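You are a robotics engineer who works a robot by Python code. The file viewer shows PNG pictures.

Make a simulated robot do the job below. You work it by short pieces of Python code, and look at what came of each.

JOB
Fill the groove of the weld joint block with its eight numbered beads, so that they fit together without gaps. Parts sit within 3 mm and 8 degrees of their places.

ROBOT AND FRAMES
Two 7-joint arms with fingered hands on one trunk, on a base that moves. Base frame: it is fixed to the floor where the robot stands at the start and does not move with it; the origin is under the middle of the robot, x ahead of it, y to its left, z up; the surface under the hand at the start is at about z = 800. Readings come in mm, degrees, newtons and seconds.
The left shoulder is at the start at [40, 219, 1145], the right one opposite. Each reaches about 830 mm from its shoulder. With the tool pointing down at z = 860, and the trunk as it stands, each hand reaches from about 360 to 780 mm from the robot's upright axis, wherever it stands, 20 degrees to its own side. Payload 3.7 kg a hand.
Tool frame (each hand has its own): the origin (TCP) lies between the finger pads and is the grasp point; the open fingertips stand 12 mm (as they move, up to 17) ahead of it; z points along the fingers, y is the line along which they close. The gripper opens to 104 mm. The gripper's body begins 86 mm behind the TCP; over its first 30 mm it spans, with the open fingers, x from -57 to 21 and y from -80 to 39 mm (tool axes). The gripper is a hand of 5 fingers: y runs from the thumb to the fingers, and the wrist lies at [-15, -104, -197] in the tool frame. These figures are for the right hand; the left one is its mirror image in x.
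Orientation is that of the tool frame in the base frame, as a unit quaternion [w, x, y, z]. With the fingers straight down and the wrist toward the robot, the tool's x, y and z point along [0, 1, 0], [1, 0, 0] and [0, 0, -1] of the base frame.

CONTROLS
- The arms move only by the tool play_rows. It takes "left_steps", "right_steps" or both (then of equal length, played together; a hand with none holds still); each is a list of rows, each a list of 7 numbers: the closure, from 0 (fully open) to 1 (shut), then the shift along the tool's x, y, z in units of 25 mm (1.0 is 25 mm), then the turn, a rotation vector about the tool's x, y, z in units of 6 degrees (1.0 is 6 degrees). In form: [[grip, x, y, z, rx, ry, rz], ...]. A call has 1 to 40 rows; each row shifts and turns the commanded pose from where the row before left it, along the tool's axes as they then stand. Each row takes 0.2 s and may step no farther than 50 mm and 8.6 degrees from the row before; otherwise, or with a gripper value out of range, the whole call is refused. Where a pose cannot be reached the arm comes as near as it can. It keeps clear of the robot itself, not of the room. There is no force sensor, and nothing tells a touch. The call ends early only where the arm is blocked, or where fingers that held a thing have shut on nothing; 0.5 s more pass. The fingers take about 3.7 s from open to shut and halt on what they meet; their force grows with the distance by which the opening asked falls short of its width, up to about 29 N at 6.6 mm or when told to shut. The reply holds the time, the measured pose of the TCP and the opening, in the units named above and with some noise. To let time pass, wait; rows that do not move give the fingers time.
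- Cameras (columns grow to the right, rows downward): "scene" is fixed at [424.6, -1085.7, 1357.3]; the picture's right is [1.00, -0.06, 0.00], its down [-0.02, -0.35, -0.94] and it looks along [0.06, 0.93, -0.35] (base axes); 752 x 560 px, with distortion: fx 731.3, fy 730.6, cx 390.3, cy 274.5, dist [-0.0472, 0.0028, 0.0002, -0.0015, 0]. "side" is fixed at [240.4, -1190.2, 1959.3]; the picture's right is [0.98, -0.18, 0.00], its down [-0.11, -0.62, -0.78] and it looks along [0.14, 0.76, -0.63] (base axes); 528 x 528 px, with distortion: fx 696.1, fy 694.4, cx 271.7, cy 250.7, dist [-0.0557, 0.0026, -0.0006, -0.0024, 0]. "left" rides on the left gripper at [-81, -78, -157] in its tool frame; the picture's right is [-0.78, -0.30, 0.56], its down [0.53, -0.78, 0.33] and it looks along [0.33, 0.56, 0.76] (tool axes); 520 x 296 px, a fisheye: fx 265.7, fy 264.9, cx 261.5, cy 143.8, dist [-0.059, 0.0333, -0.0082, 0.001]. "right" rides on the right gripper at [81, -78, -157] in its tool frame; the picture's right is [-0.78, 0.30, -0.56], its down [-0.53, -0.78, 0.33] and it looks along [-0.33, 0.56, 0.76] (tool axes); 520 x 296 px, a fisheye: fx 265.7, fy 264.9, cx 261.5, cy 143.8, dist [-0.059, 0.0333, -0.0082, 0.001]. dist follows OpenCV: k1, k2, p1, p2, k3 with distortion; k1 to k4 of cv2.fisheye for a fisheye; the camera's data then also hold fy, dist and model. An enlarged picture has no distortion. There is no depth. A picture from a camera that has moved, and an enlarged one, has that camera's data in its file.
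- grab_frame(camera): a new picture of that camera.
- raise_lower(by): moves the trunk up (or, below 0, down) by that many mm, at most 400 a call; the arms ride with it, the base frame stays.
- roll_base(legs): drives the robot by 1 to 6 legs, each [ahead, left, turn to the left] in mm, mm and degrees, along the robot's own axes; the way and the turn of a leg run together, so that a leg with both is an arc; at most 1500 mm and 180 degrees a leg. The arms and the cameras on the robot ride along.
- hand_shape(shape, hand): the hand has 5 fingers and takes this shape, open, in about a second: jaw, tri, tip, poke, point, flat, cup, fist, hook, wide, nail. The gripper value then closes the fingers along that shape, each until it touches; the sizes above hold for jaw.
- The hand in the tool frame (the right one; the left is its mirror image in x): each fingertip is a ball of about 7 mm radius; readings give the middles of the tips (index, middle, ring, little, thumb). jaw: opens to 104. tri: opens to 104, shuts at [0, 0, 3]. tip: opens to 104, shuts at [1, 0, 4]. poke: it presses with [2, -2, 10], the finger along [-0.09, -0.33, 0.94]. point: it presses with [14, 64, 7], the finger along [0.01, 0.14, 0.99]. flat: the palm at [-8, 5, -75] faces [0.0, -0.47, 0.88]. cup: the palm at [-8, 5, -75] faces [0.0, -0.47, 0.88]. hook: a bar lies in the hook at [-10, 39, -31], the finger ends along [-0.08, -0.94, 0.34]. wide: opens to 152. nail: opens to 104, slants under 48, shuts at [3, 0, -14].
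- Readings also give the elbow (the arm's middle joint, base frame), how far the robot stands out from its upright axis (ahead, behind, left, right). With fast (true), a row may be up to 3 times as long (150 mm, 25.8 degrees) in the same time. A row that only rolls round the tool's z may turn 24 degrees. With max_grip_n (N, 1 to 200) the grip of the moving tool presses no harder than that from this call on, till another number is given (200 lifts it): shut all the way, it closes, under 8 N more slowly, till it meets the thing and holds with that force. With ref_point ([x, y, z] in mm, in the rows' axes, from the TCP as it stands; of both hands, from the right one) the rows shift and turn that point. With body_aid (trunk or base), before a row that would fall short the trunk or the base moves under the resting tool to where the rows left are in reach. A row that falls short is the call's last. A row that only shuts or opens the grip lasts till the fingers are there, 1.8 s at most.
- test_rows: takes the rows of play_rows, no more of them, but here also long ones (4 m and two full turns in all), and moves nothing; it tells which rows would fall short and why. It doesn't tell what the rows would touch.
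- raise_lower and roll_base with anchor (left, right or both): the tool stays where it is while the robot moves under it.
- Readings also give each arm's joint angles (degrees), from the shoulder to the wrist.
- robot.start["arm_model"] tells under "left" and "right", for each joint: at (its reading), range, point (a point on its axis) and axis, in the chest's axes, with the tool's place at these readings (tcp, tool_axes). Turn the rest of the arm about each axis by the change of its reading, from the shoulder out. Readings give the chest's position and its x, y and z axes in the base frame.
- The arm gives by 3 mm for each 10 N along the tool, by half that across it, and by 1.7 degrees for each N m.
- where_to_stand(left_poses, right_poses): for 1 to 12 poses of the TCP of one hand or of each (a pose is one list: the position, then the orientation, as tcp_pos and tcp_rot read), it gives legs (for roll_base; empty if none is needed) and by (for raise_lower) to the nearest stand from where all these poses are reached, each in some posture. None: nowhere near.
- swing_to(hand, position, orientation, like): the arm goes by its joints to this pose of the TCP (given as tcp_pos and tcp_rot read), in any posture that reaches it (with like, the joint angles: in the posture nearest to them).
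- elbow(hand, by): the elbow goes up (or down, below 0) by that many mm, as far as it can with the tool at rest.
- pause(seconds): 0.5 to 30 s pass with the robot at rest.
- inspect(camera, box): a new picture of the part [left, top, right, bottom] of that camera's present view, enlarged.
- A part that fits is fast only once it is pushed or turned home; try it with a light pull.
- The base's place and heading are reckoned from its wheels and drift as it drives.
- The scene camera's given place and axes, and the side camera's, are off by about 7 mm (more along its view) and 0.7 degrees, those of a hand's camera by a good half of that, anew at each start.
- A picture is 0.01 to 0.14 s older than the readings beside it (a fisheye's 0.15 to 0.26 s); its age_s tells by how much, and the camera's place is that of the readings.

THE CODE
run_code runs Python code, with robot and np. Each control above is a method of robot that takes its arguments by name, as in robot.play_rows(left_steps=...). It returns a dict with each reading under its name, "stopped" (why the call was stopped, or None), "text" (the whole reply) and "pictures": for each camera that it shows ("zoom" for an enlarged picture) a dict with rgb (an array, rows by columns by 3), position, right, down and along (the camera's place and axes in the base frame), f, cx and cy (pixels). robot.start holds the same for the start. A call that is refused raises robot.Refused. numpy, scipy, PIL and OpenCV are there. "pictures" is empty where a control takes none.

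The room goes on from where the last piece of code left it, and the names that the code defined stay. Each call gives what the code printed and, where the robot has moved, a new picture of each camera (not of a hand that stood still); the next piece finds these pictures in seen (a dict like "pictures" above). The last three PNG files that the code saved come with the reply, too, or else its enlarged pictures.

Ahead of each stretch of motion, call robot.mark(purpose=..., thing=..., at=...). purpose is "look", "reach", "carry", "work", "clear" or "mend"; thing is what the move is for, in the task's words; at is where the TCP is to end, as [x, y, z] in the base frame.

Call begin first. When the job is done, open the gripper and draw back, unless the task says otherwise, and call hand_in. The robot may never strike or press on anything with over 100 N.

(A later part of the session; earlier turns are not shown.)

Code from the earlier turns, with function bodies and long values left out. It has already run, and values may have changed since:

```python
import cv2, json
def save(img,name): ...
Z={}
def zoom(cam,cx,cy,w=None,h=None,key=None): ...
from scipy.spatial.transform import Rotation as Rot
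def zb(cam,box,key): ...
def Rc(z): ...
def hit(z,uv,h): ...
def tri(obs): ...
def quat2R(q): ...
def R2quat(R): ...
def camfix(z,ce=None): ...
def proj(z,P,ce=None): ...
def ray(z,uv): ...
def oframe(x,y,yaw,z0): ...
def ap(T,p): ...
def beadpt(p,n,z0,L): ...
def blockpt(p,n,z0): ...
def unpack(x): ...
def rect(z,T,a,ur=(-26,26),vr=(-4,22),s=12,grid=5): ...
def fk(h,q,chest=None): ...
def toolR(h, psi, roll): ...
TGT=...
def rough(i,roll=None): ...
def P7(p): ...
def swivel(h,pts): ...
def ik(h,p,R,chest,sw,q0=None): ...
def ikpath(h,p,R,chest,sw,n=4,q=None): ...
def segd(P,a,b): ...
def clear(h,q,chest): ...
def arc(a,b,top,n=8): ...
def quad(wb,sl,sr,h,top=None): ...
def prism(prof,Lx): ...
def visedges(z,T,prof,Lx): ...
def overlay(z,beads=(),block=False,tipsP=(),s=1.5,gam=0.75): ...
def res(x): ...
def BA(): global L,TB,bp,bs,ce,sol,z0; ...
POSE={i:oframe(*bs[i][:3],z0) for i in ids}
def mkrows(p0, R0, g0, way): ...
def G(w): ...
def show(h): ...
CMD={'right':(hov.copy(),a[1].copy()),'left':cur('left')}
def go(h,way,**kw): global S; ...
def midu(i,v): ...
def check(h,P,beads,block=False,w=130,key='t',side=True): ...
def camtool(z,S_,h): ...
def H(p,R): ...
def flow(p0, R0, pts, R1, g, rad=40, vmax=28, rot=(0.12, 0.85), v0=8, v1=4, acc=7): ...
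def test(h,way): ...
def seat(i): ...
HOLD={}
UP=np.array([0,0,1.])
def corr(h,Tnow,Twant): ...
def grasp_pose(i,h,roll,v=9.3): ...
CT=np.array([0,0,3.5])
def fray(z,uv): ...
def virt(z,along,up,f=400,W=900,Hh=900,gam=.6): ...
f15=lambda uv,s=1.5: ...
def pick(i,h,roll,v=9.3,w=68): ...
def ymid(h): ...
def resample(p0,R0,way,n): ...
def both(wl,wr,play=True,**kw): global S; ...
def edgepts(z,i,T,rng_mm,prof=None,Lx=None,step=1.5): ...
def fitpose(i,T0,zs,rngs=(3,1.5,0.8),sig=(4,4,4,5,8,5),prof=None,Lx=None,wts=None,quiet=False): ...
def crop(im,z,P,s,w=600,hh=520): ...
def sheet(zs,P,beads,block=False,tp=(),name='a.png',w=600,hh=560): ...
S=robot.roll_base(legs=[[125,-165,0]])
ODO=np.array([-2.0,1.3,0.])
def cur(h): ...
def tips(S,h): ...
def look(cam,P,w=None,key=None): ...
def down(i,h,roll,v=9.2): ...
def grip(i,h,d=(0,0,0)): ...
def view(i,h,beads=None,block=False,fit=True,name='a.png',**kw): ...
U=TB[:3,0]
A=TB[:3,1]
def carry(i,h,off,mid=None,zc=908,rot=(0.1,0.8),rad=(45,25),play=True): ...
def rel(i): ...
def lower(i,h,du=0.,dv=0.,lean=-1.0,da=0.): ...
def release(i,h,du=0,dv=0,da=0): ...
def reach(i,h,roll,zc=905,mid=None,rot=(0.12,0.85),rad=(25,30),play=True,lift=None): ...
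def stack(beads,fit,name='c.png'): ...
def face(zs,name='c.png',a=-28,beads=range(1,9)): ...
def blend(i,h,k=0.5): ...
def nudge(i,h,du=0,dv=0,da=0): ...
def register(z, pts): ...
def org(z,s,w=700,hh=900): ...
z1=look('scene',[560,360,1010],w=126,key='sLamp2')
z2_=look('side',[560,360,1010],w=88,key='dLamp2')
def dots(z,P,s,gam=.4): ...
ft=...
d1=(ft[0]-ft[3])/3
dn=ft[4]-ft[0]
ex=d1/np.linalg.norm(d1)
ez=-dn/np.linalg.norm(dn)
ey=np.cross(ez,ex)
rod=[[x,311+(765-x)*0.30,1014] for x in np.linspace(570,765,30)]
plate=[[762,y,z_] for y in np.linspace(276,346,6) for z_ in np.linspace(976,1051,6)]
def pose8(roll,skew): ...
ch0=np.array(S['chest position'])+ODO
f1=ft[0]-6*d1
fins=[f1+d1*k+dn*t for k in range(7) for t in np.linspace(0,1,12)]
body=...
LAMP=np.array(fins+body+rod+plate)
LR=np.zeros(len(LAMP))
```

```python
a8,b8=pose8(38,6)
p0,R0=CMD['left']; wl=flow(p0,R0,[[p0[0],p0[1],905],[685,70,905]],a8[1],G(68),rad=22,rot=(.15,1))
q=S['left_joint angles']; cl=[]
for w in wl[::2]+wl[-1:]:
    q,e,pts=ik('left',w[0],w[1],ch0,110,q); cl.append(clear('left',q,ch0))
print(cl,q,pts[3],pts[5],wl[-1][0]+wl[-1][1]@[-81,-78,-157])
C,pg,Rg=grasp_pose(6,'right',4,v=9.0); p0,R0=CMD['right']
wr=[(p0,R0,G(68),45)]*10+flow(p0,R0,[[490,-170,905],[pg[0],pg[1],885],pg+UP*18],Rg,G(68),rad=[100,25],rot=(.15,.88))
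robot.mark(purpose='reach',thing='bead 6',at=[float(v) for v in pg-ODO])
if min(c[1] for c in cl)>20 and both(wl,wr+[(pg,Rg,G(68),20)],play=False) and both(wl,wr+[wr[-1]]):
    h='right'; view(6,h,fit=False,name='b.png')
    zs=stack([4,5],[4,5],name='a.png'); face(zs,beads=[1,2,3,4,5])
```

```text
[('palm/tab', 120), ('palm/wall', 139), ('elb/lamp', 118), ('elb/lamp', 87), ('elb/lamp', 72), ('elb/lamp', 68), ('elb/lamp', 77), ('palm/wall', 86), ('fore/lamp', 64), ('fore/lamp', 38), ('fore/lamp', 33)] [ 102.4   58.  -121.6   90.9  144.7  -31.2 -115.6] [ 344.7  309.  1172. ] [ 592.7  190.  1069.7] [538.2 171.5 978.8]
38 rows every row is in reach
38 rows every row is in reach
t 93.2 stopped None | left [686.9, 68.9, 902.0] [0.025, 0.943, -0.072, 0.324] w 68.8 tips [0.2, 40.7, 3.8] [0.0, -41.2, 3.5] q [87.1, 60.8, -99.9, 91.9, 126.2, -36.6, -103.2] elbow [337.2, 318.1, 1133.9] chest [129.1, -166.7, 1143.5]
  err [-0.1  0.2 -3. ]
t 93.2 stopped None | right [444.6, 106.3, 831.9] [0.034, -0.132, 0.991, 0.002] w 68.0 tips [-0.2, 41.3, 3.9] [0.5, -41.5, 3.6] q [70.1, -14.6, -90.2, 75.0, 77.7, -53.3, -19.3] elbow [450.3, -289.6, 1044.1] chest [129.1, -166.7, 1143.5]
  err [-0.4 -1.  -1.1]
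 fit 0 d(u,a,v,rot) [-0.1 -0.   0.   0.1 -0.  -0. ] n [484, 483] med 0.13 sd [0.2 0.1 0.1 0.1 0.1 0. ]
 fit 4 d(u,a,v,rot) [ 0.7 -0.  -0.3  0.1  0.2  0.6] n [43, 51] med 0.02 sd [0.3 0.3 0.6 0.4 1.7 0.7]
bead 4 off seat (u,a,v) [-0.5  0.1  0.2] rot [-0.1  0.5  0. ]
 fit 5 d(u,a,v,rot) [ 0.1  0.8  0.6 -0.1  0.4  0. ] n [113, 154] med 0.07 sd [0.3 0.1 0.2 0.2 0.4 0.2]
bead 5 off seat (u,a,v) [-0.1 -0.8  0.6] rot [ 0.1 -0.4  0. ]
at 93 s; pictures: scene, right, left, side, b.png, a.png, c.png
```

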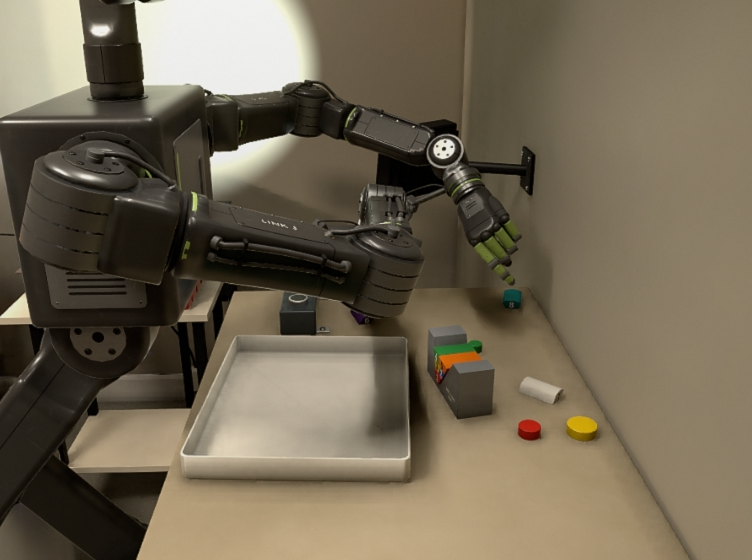

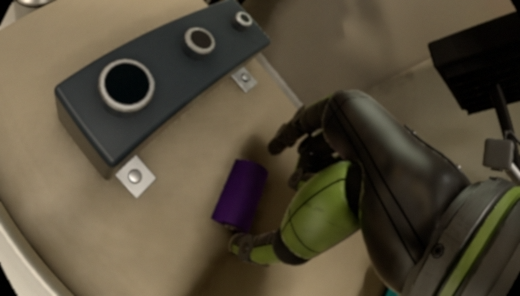

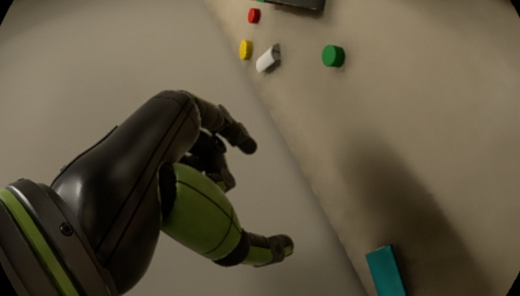

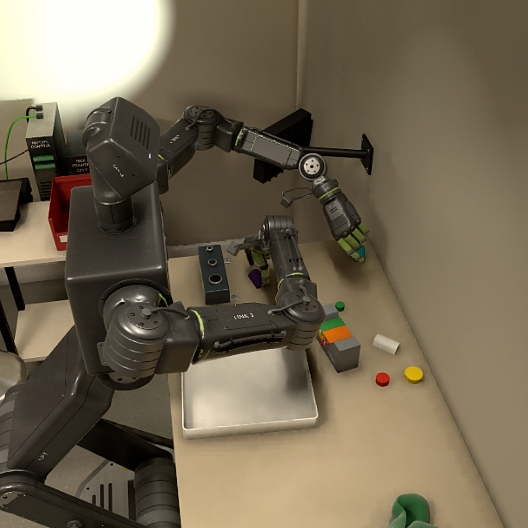

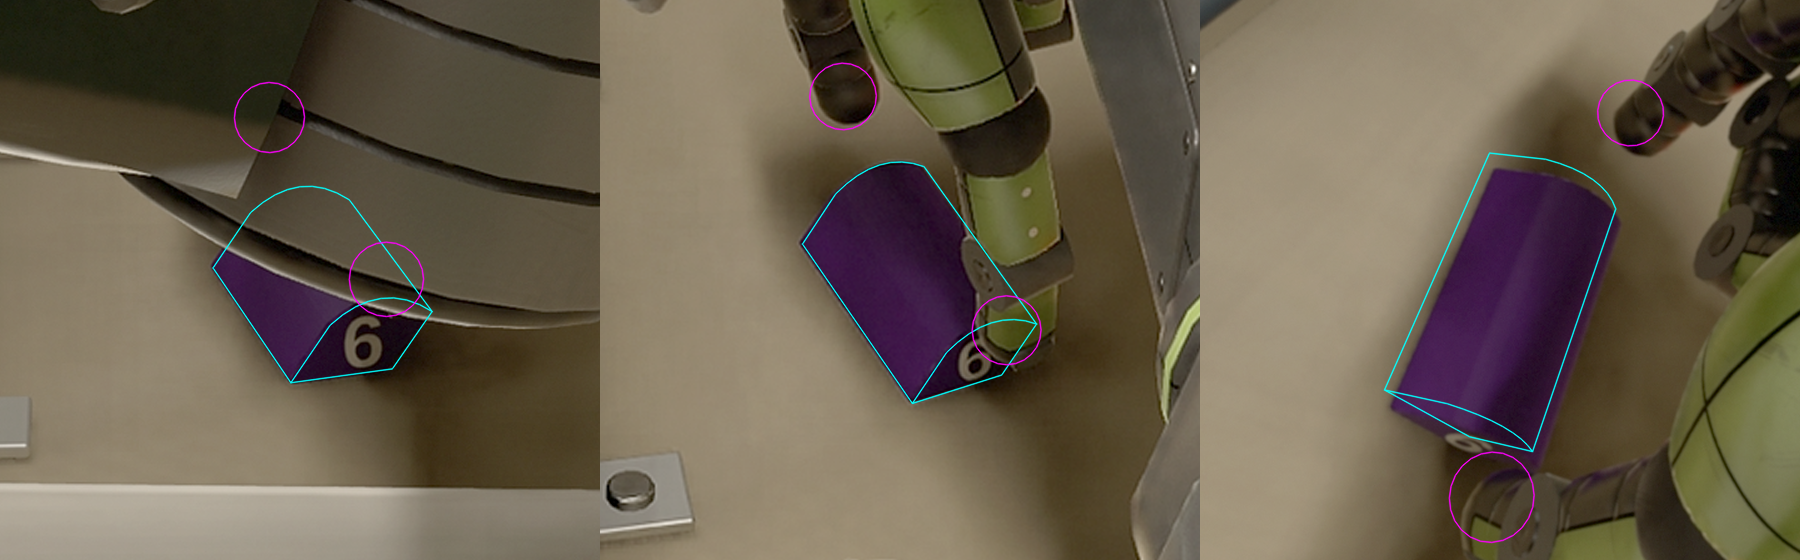

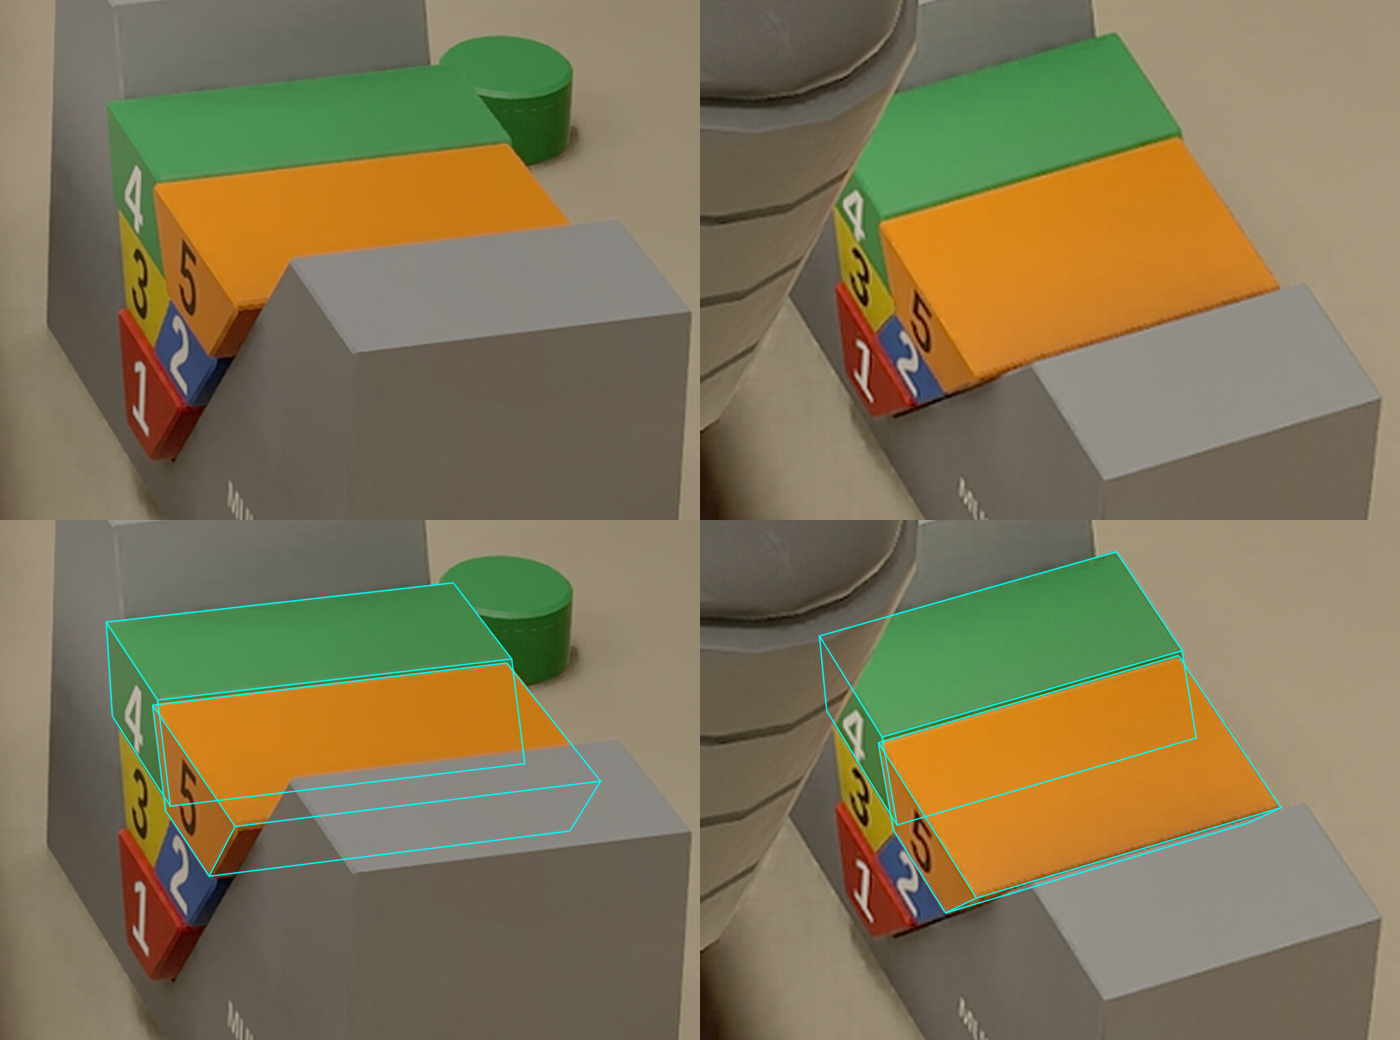

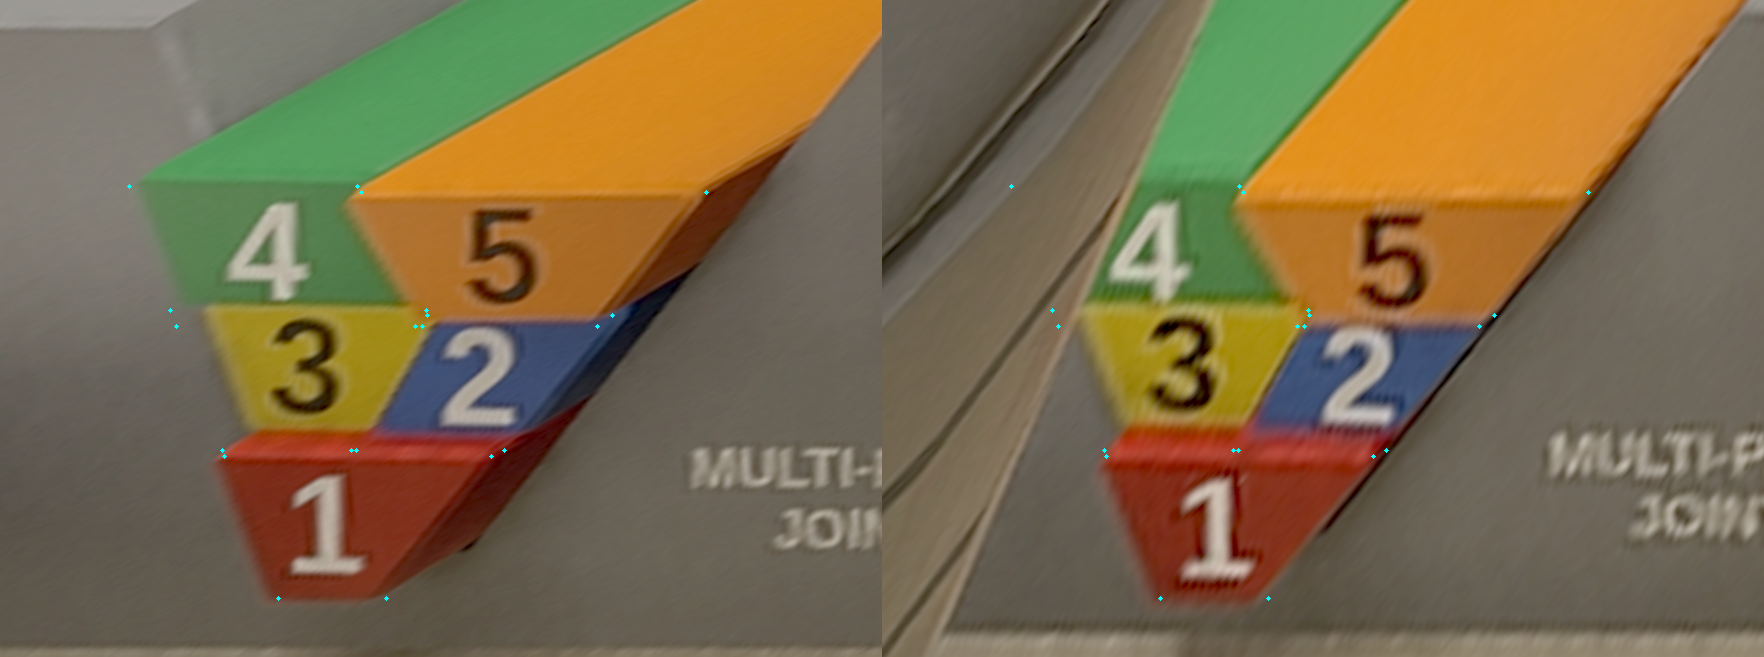

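```python
TGT.update({5:(9.6,43.5,1),6:(21.6,57.9,0),7:(0.2,58.0,0),8:(-23.3,58.2,1)})
h='right'; e=down(6,h,4,v=9.0)
if np.linalg.norm(e)<3.5:
    grip(6,h,-e*[.5,.5,.7] if (e[2]>1.2 or np.linalg.norm(e[:2])>2.5) else (0,0,0)); view(6,h,fit=False,name='b.png')
    if 46<S[h+'_width']<54:
        p0=CMD[h][0]
        if carry(6,h,(-3,20),mid=[[p0[0],p0[1]-10,885],[520,-40,915]],zc=918,rot=(0.1,0.85),rad=(35,60,14)):
            zs=view(6,h,[6],False); rel(6)
```

```text
t 94.2 stopped None | right [445.7, 105.8, 816.4] [0.033, -0.132, 0.991, 0.002] w 68.0 tips [-0.2, 41.3, 3.9] [0.5, -41.5, 3.6] q [68.2, -14.7, -91.2, 73.5, 77.0, -52.1, -20.6] elbow [450.6, -288.5, 1033.3] chest [129.0, -166.6, 1143.5]
  err [ 0.5 -2.1  1.2] [-0.3  0.1 -0. ] tips [433.3 147.1 812.3] [454.3  67.  813. ]
contact err (u,a,v) [ 0.3 -1.6  1.4]
t 95.9 stopped None | right [445.5, 107.2, 814.0] [0.034, -0.132, 0.991, 0.002] w 50.4 tips [0.5, 31.6, 4.1] [-0.2, -33.5, 3.1] q [68.0, -14.9, -91.3, 73.2, 76.9, -52.0, -20.8] elbow [448.1, -286.6, 1029.2] chest [129.0, -166.6, 1143.5]
  err [ 0.7 -1.4 -0.2] [-0.3  0.  -0. ] tips [435.  138.9 809.7] [452.7  76.3 811.1]
bead in tool [ 6.8  0.3 11.1] contact in bead [ 6.3 -0.2  8. ]
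21 rows: every row is in reach
t 100.3 stopped None | right [579.5, -177.6, 893.3] [0.024, 0.635, 0.772, -0.026] w 50.5 tips [0.5, 31.6, 4.1] [-0.2, -33.5, 3.1] q [75.3, 22.7, -84.3, 114.0, 41.0, -91.0, 75.7] elbow [458.5, -494.1, 1068.8] chest [130.4, -167.8, 1143.9]
  err [-1.1 -1.4  1.4] [-0.2  0.2  0.1] tips [ 608.4 -170.   888.9] [ 544.7 -183.2  890.5]
 fit 6 d(u,a,v,rot) [ 0.4  0.6 -0.5  0.1  0.7  0.2] n [98, 55] med 0.05 sd [0.3 0.3 0.2 0.4 0.4 0.7]
bead 6 off seat (u,a,v) [-1.6 -0.8 20.9] rot [-0.1  0.6  0.3]
at 100 s; pictures: scene, right, side, b.png, a.png
```

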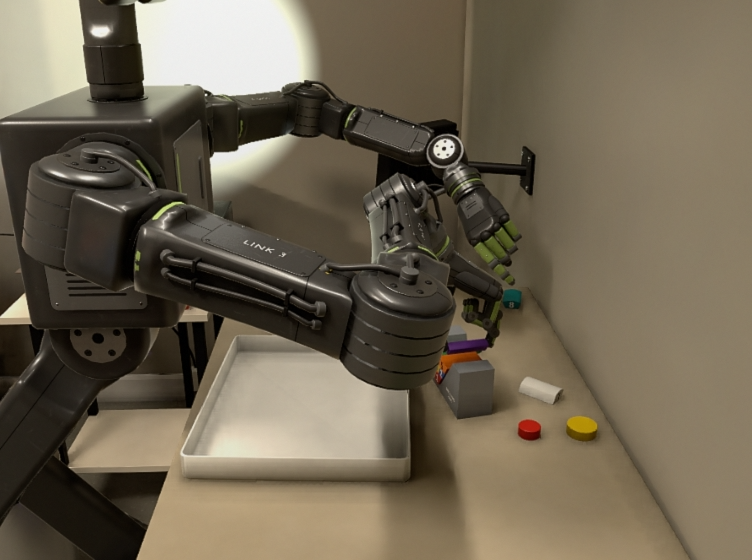

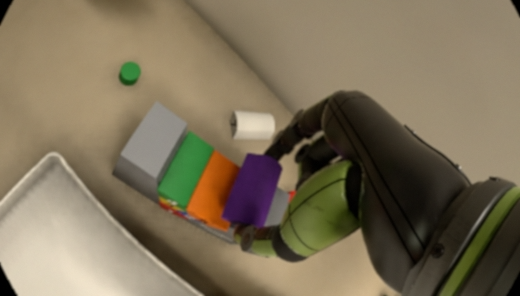

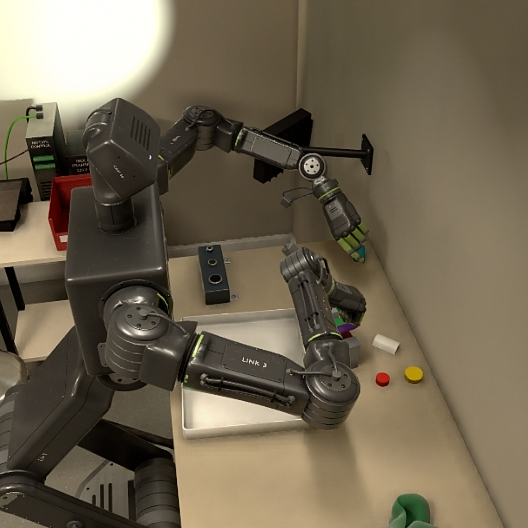

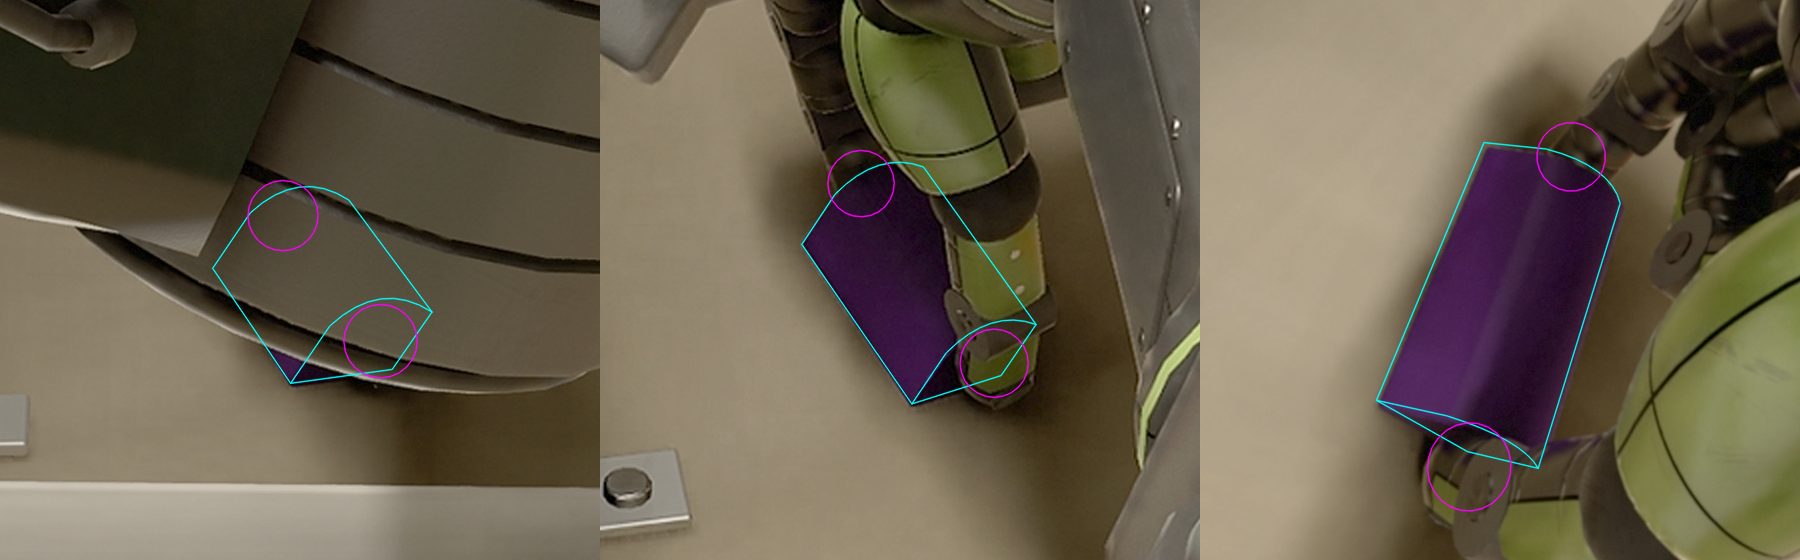

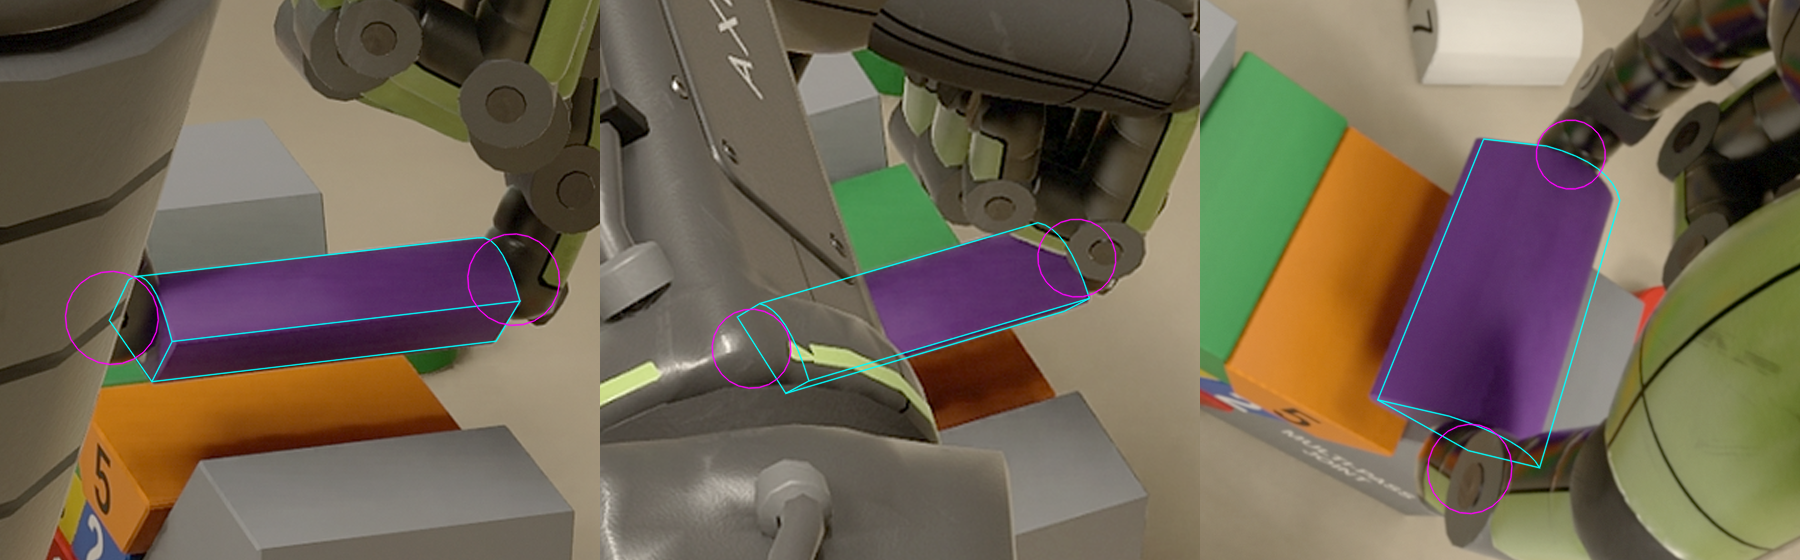

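```python
def lower(i,h,du=0.,dv=0.,lean=-1.0,da=0.):
    HOLD[i]=np.linalg.inv(H(*cur(h)))@POSE[i]
    Rt,pt=corr(h,POSE[i],seat(i)); pt=pt+U*du+A*da+UP*dv+0.3*(cur(h)[0]-CMD[h][0])
    go(h,[(pt+UP*4+U*lean,Rt,1.0,7),(pt,Rt,1.0,2.2)])
    POSE[i]=H(*cur(h))@HOLD[i]; rel(i)
blend(6,h,0.5); lower(6,h,du=0.,dv=-0.5,lean=-0.8)
zs=view(6,h,[6],False,rngs=(1.5,.8),sig=(1,1,1,1,2,1)); rel(6)
```

```text
t 101.6 stopped None | right [581.2, -179.2, 870.8] [0.027, 0.635, 0.771, -0.023] w 50.5 tips [0.5, 31.6, 4.1] [-0.2, -33.5, 3.1] q [73.1, 23.0, -86.0, 113.6, 37.7, -89.4, 76.3] elbow [453.4, -492.8, 1055.4] chest [130.3, -167.9, 1143.9]
  err [-0.1 -1.2 -0.2] [ 0.1 -0.   0.2] tips [ 610.2 -171.6  866.6] [ 546.4 -184.7  867.8]
bead 6 off seat (u,a,v) [ 0.4  0.6 -1.7] rot [0.3 0.2 0.2]
 fit 6 d(u,a,v,rot) [-2.1 -0.9  0.2  0.2  0.4 -0.2] n [11, 40] med 0.08 sd [0.9 0.6 1.  0.7 1.4 0.6]
bead 6 off seat (u,a,v) [-1.7 -0.2 -1.4] rot [ 0.5  0.6 -0. ]
at 102 s; pictures: scene, right, side, a.png
```

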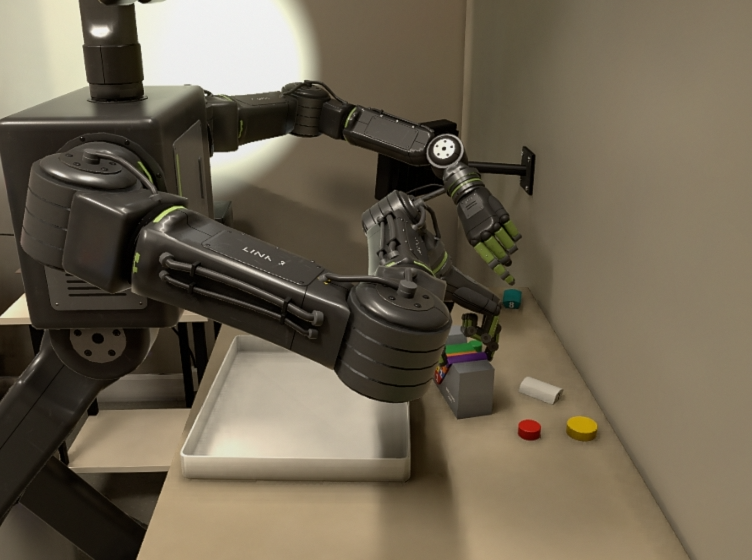

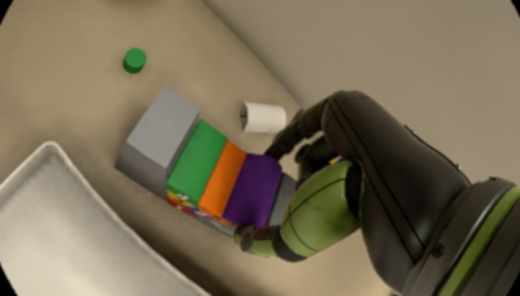

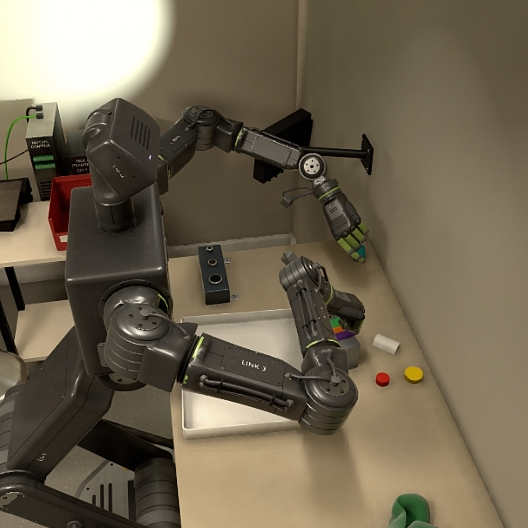

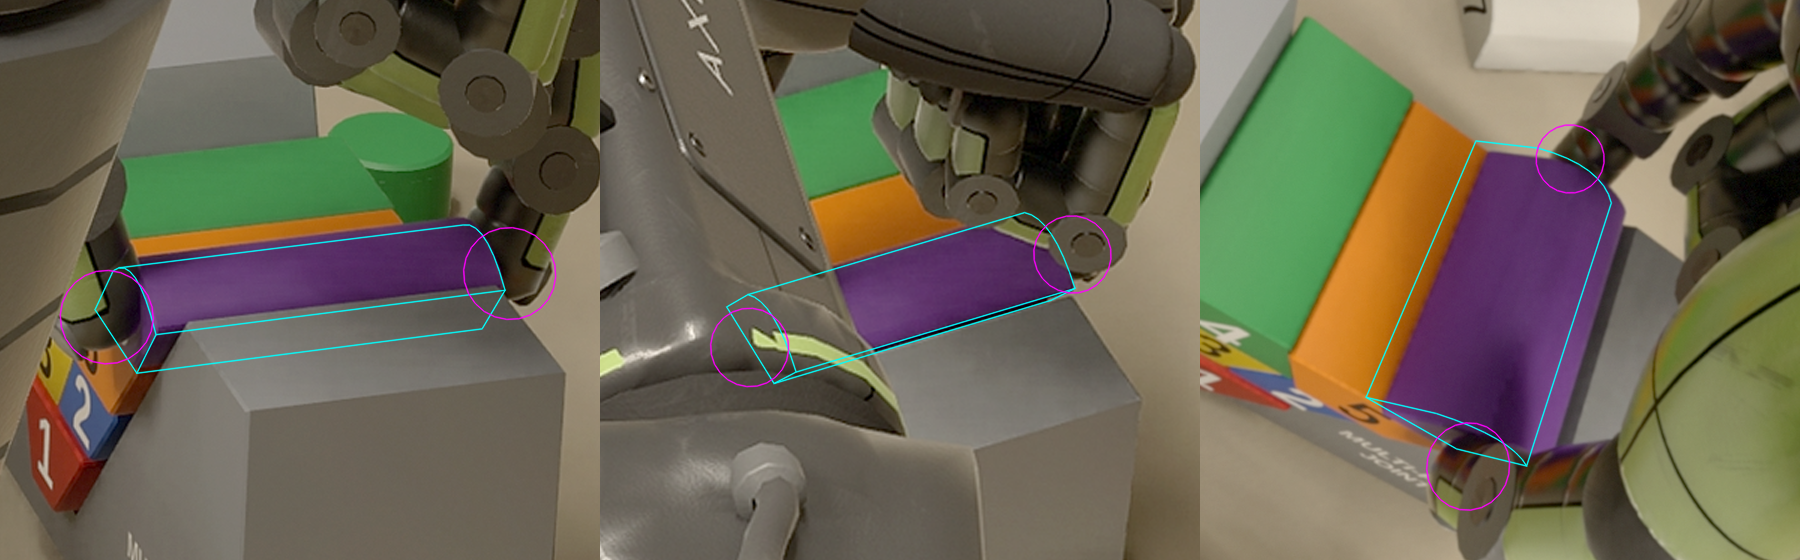

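```python
POSE[6]=fitpose(6,seat(6)@H([-1,0,0],np.eye(3)),zs[:2],rngs=(2,1.2,.8),sig=(1,1,1,1,1,1)); rel(6)
nudge(6,h,du=1.6,dv=0.2)
POSE[6]=seat(6); zs=view(6,h,[6],False,rngs=(2,1.2,.8),sig=(1,1,1,1,1,1)); rel(6)
sheet(zs,POSE[6][:3,3]+UP*8,[],name='b.png')
```

```text
fit 6 d(u,a,v,rot) [ 0.   0.6 -0.4  1.1 -7.3 -2. ] n [70, 72] med 0.25 sd [0.4 0.5 0.3 0.7 1.  1.1]
bead 6 off seat (u,a,v) [-0.1  0.7 -0.3] rot [ 1.1 -7.3 -2. ]
t 102.1 stopped None | right [581.3, -179.0, 872.2] [0.027, 0.635, 0.771, -0.023] w 50.5 tips [0.0, 31.5, 4.3] [-0.2, -33.5, 3.1] q [73.1, 23.1, -86.0, 113.8, 37.8, -89.4, 76.3] elbow [455.1, -494.3, 1056.9] chest [130.3, -167.7, 1143.9]
  err [-0.3  0.5  1. ] [ 0.1 -0.   0.2] tips [ 610.3 -172.   867.9] [ 546.5 -184.5  869.2]
bead 6 off seat (u,a,v) [ 0.2  0.8 -0.3] rot [0.3 0.2 0.2]
 fit 6 d(u,a,v,rot) [-0.5  0.5 -0.3  0.9 -6.2 -1.3] n [70, 69] med 0.14 sd [0.3 0.6 0.3 0.7 1.  1.1]
bead 6 off seat (u,a,v) [ 0.2  0.6 -0.2] rot [ 0.9 -6.2 -1.3]
at 102 s; pictures: scene, side, a.png, b.png
```

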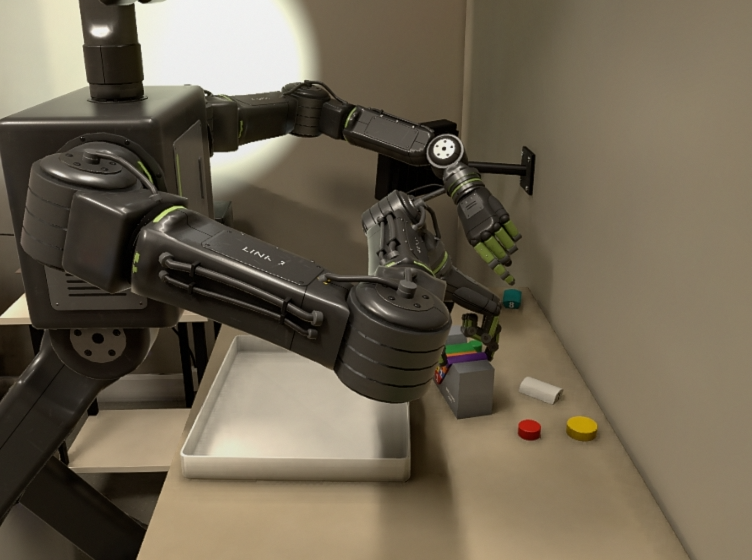

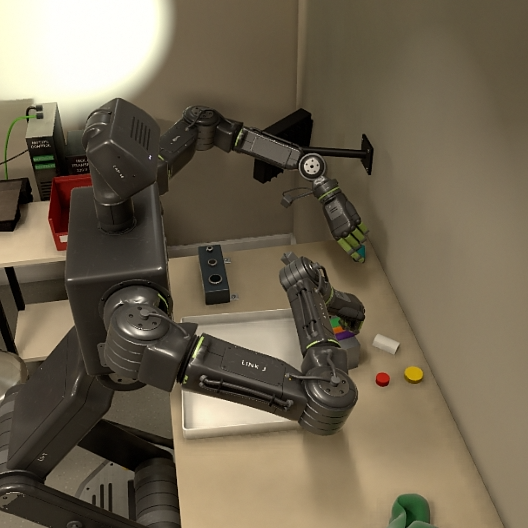

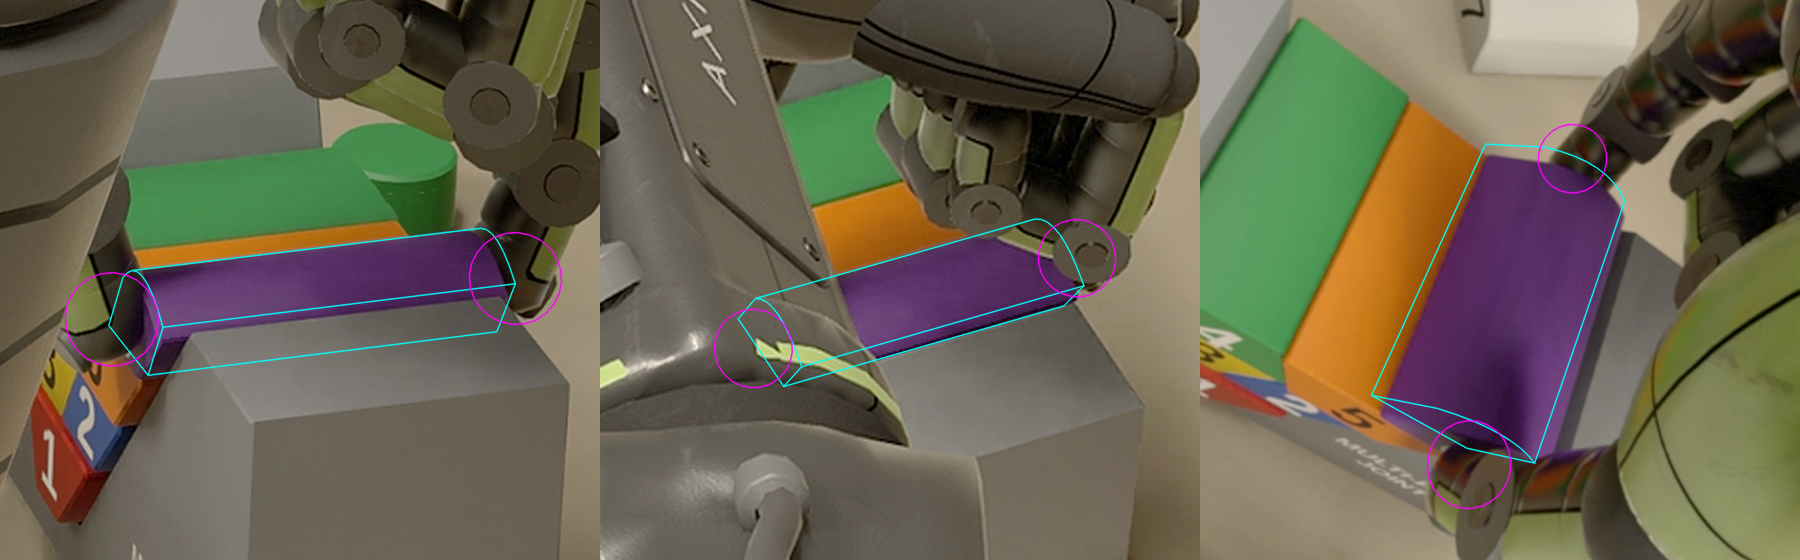

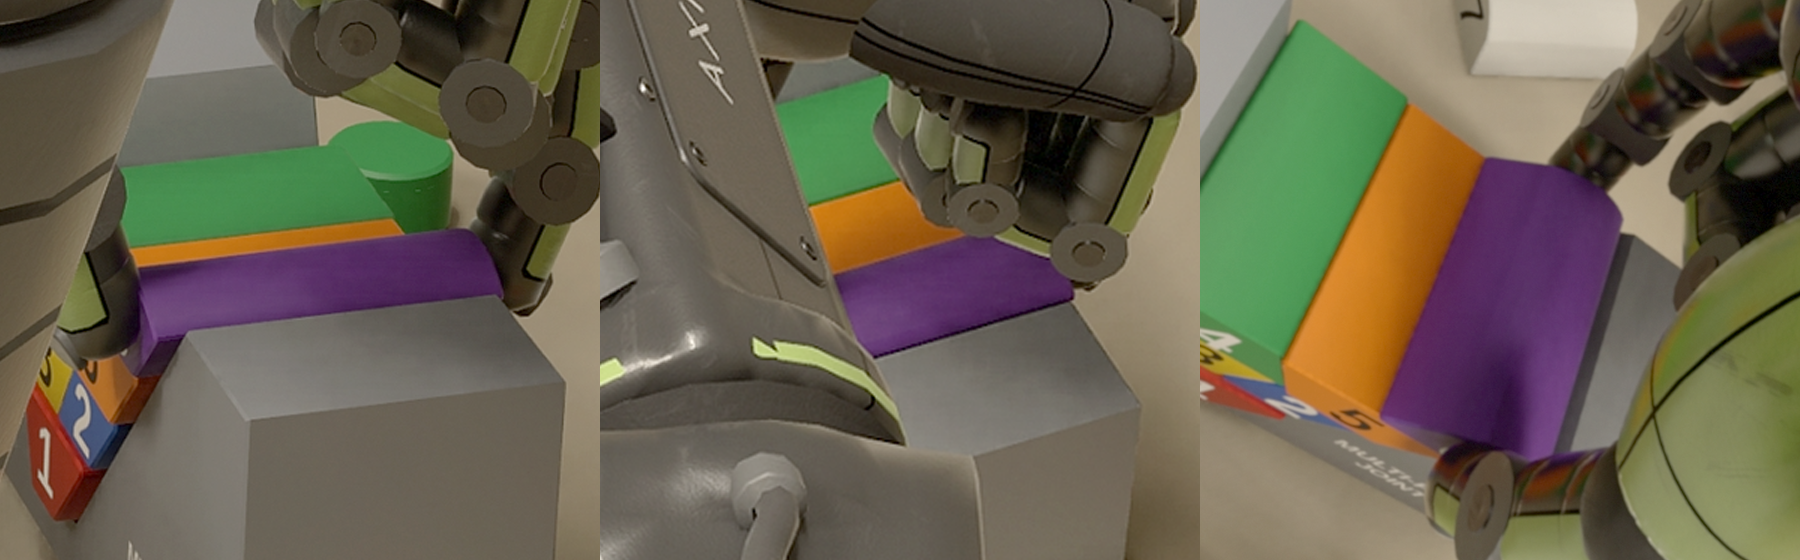

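```python
release(6,h)
SKEW={7:-3,8:6}
def grasp_pose(i,h,roll,v=9.3):
    Rg=toolR(h,np.degrees(np.arctan2(POSE[i][1,1],POSE[i][0,1]))-180*TGT[i][2]+SKEW.get(i,0),roll); C=ap(POSE[i],[midu(i,v-1),0,v]); return C,C-Rg@CT,Rg
C,pg,Rg=grasp_pose(7,h,35); p0,R0=CMD[h]
way=flow(p0,R0,[[p0[0],p0[1],905],[pg[0]-6,pg[1],900],pg+UP*18],Rg,G(68),rad=[15,25],rot=(.1,.85))
Ts=seat(7)@np.linalg.inv(POSE[7])@H(pg,Rg)
w2=flow(pg,Rg,[[pg[0]-6,pg[1],910],[*(Ts[:3,3])[:2],915],Ts[:3,3]],Ts[:3,:3],1.0,rad=[25,15],rot=(0.12,0.85))
ok=test(h,way+[(pg,Rg,G(68),20)])
coarse=[(w[0],w[1],w[2],45) for w in way+[(pg,Rg,G(68),20)]+w2]
def longrows(h,ws):
    p,R=CMD[h]; rows=[]
    for w in ws: rows.append([w[2],*map(float,R.T@(w[0]-p)/25),*map(float,np.degrees(Rot.from_matrix(R.T@w[1]).as_rotvec())/6)]); p,R=w[0],w[1]
    return rows
t=robot.test_rows(right_steps=longrows(h,way[1::2]+[(pg,Rg,G(68))]+w2[1::2]+w2[-1:]))['text']; print(t.split('\n')[0]); ok=ok and 'every row is in reach' in t
for sw in (50,90):
    q=S[h+'_joint angles']; cl=[]
    for w in way[::2]+[(pg,Rg)]:
        q,e,pts=ik(h,w[0],w[1],ch0,sw,q); cl.append(clear(h,q,ch0))
    m=min(cl,key=lambda c:c[1]); print(sw,m,q); ok=ok and m[1]>18
if ok:
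    robot.mark(purpose='reach',thing='bead 7',at=[float(v) for v in pg-ODO])
    go(h,way+[way[-1]]); view(7,h,fit=False,name='b.png'); zs=stack([6],[6],name='a.png')
```

```text
t 103.4 stopped None | right [581.2, -179.3, 871.9] [0.028, 0.636, 0.771, -0.023] w 67.9 tips [-0.3, 41.2, 3.9] [0.1, -42.6, 2.4] q [73.1, 23.1, -86.0, 113.8, 37.7, -89.4, 76.3] elbow [455.6, -492.5, 1056.5] chest [130.4, -167.9, 1143.9]
  err [-0.4  0.2  0.7] [ 0.  -0.1  0.2] tips [ 619.8 -170.7  868. ] [ 537.4 -186.2  869.5]
23 rows: every row is in reach
every row is in reach
50 ('wr/wall', 28) [  56.3   13.7  -51.6   57.5   93.   -74.2 -120.1]
90 ('wr/wall', 31) [  74.4   19.3  -92.6   57.5  131.6  -55.9 -128.3]
t 108.3 stopped None | right [691.2, -165.5, 833.3] [0.28, -0.357, 0.885, 0.111] w 67.9 tips [-0.3, 41.2, 3.9] [0.1, -42.6, 2.4] q [70.3, 21.3, -80.4, 61.9, 119.1, -60.5, -121.3] elbow [454.0, -486.4, 1045.6] chest [131.3, -167.8, 1143.7]
  err [-0.7  0.9  0.7] [-0.1 -0.2 -0. ] tips [ 662.4 -132.8  830.1] [ 719.7 -194.   831.4]
 fit 0 d(u,a,v,rot) [-0.5  0.2 -0.5  0.1  0.   0.1] n [152, 550] med 0.15 sd [0.3 0.2 0.3 0.1 0.1 0. ]
 fit 6 d(u,a,v,rot) [ 0.1 -2.   1.  -0.3  1.1  0.1] n [0, 116] med 0.08 sd [1.9 1.1 2.2 0.6 1.6 0.5]
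bead 6 off seat (u,a,v) [ 0.  -2.1  1. ] rot [-0.3  1.1  0.1]
at 108 s; pictures: scene, right, side, b.png, a.png
```

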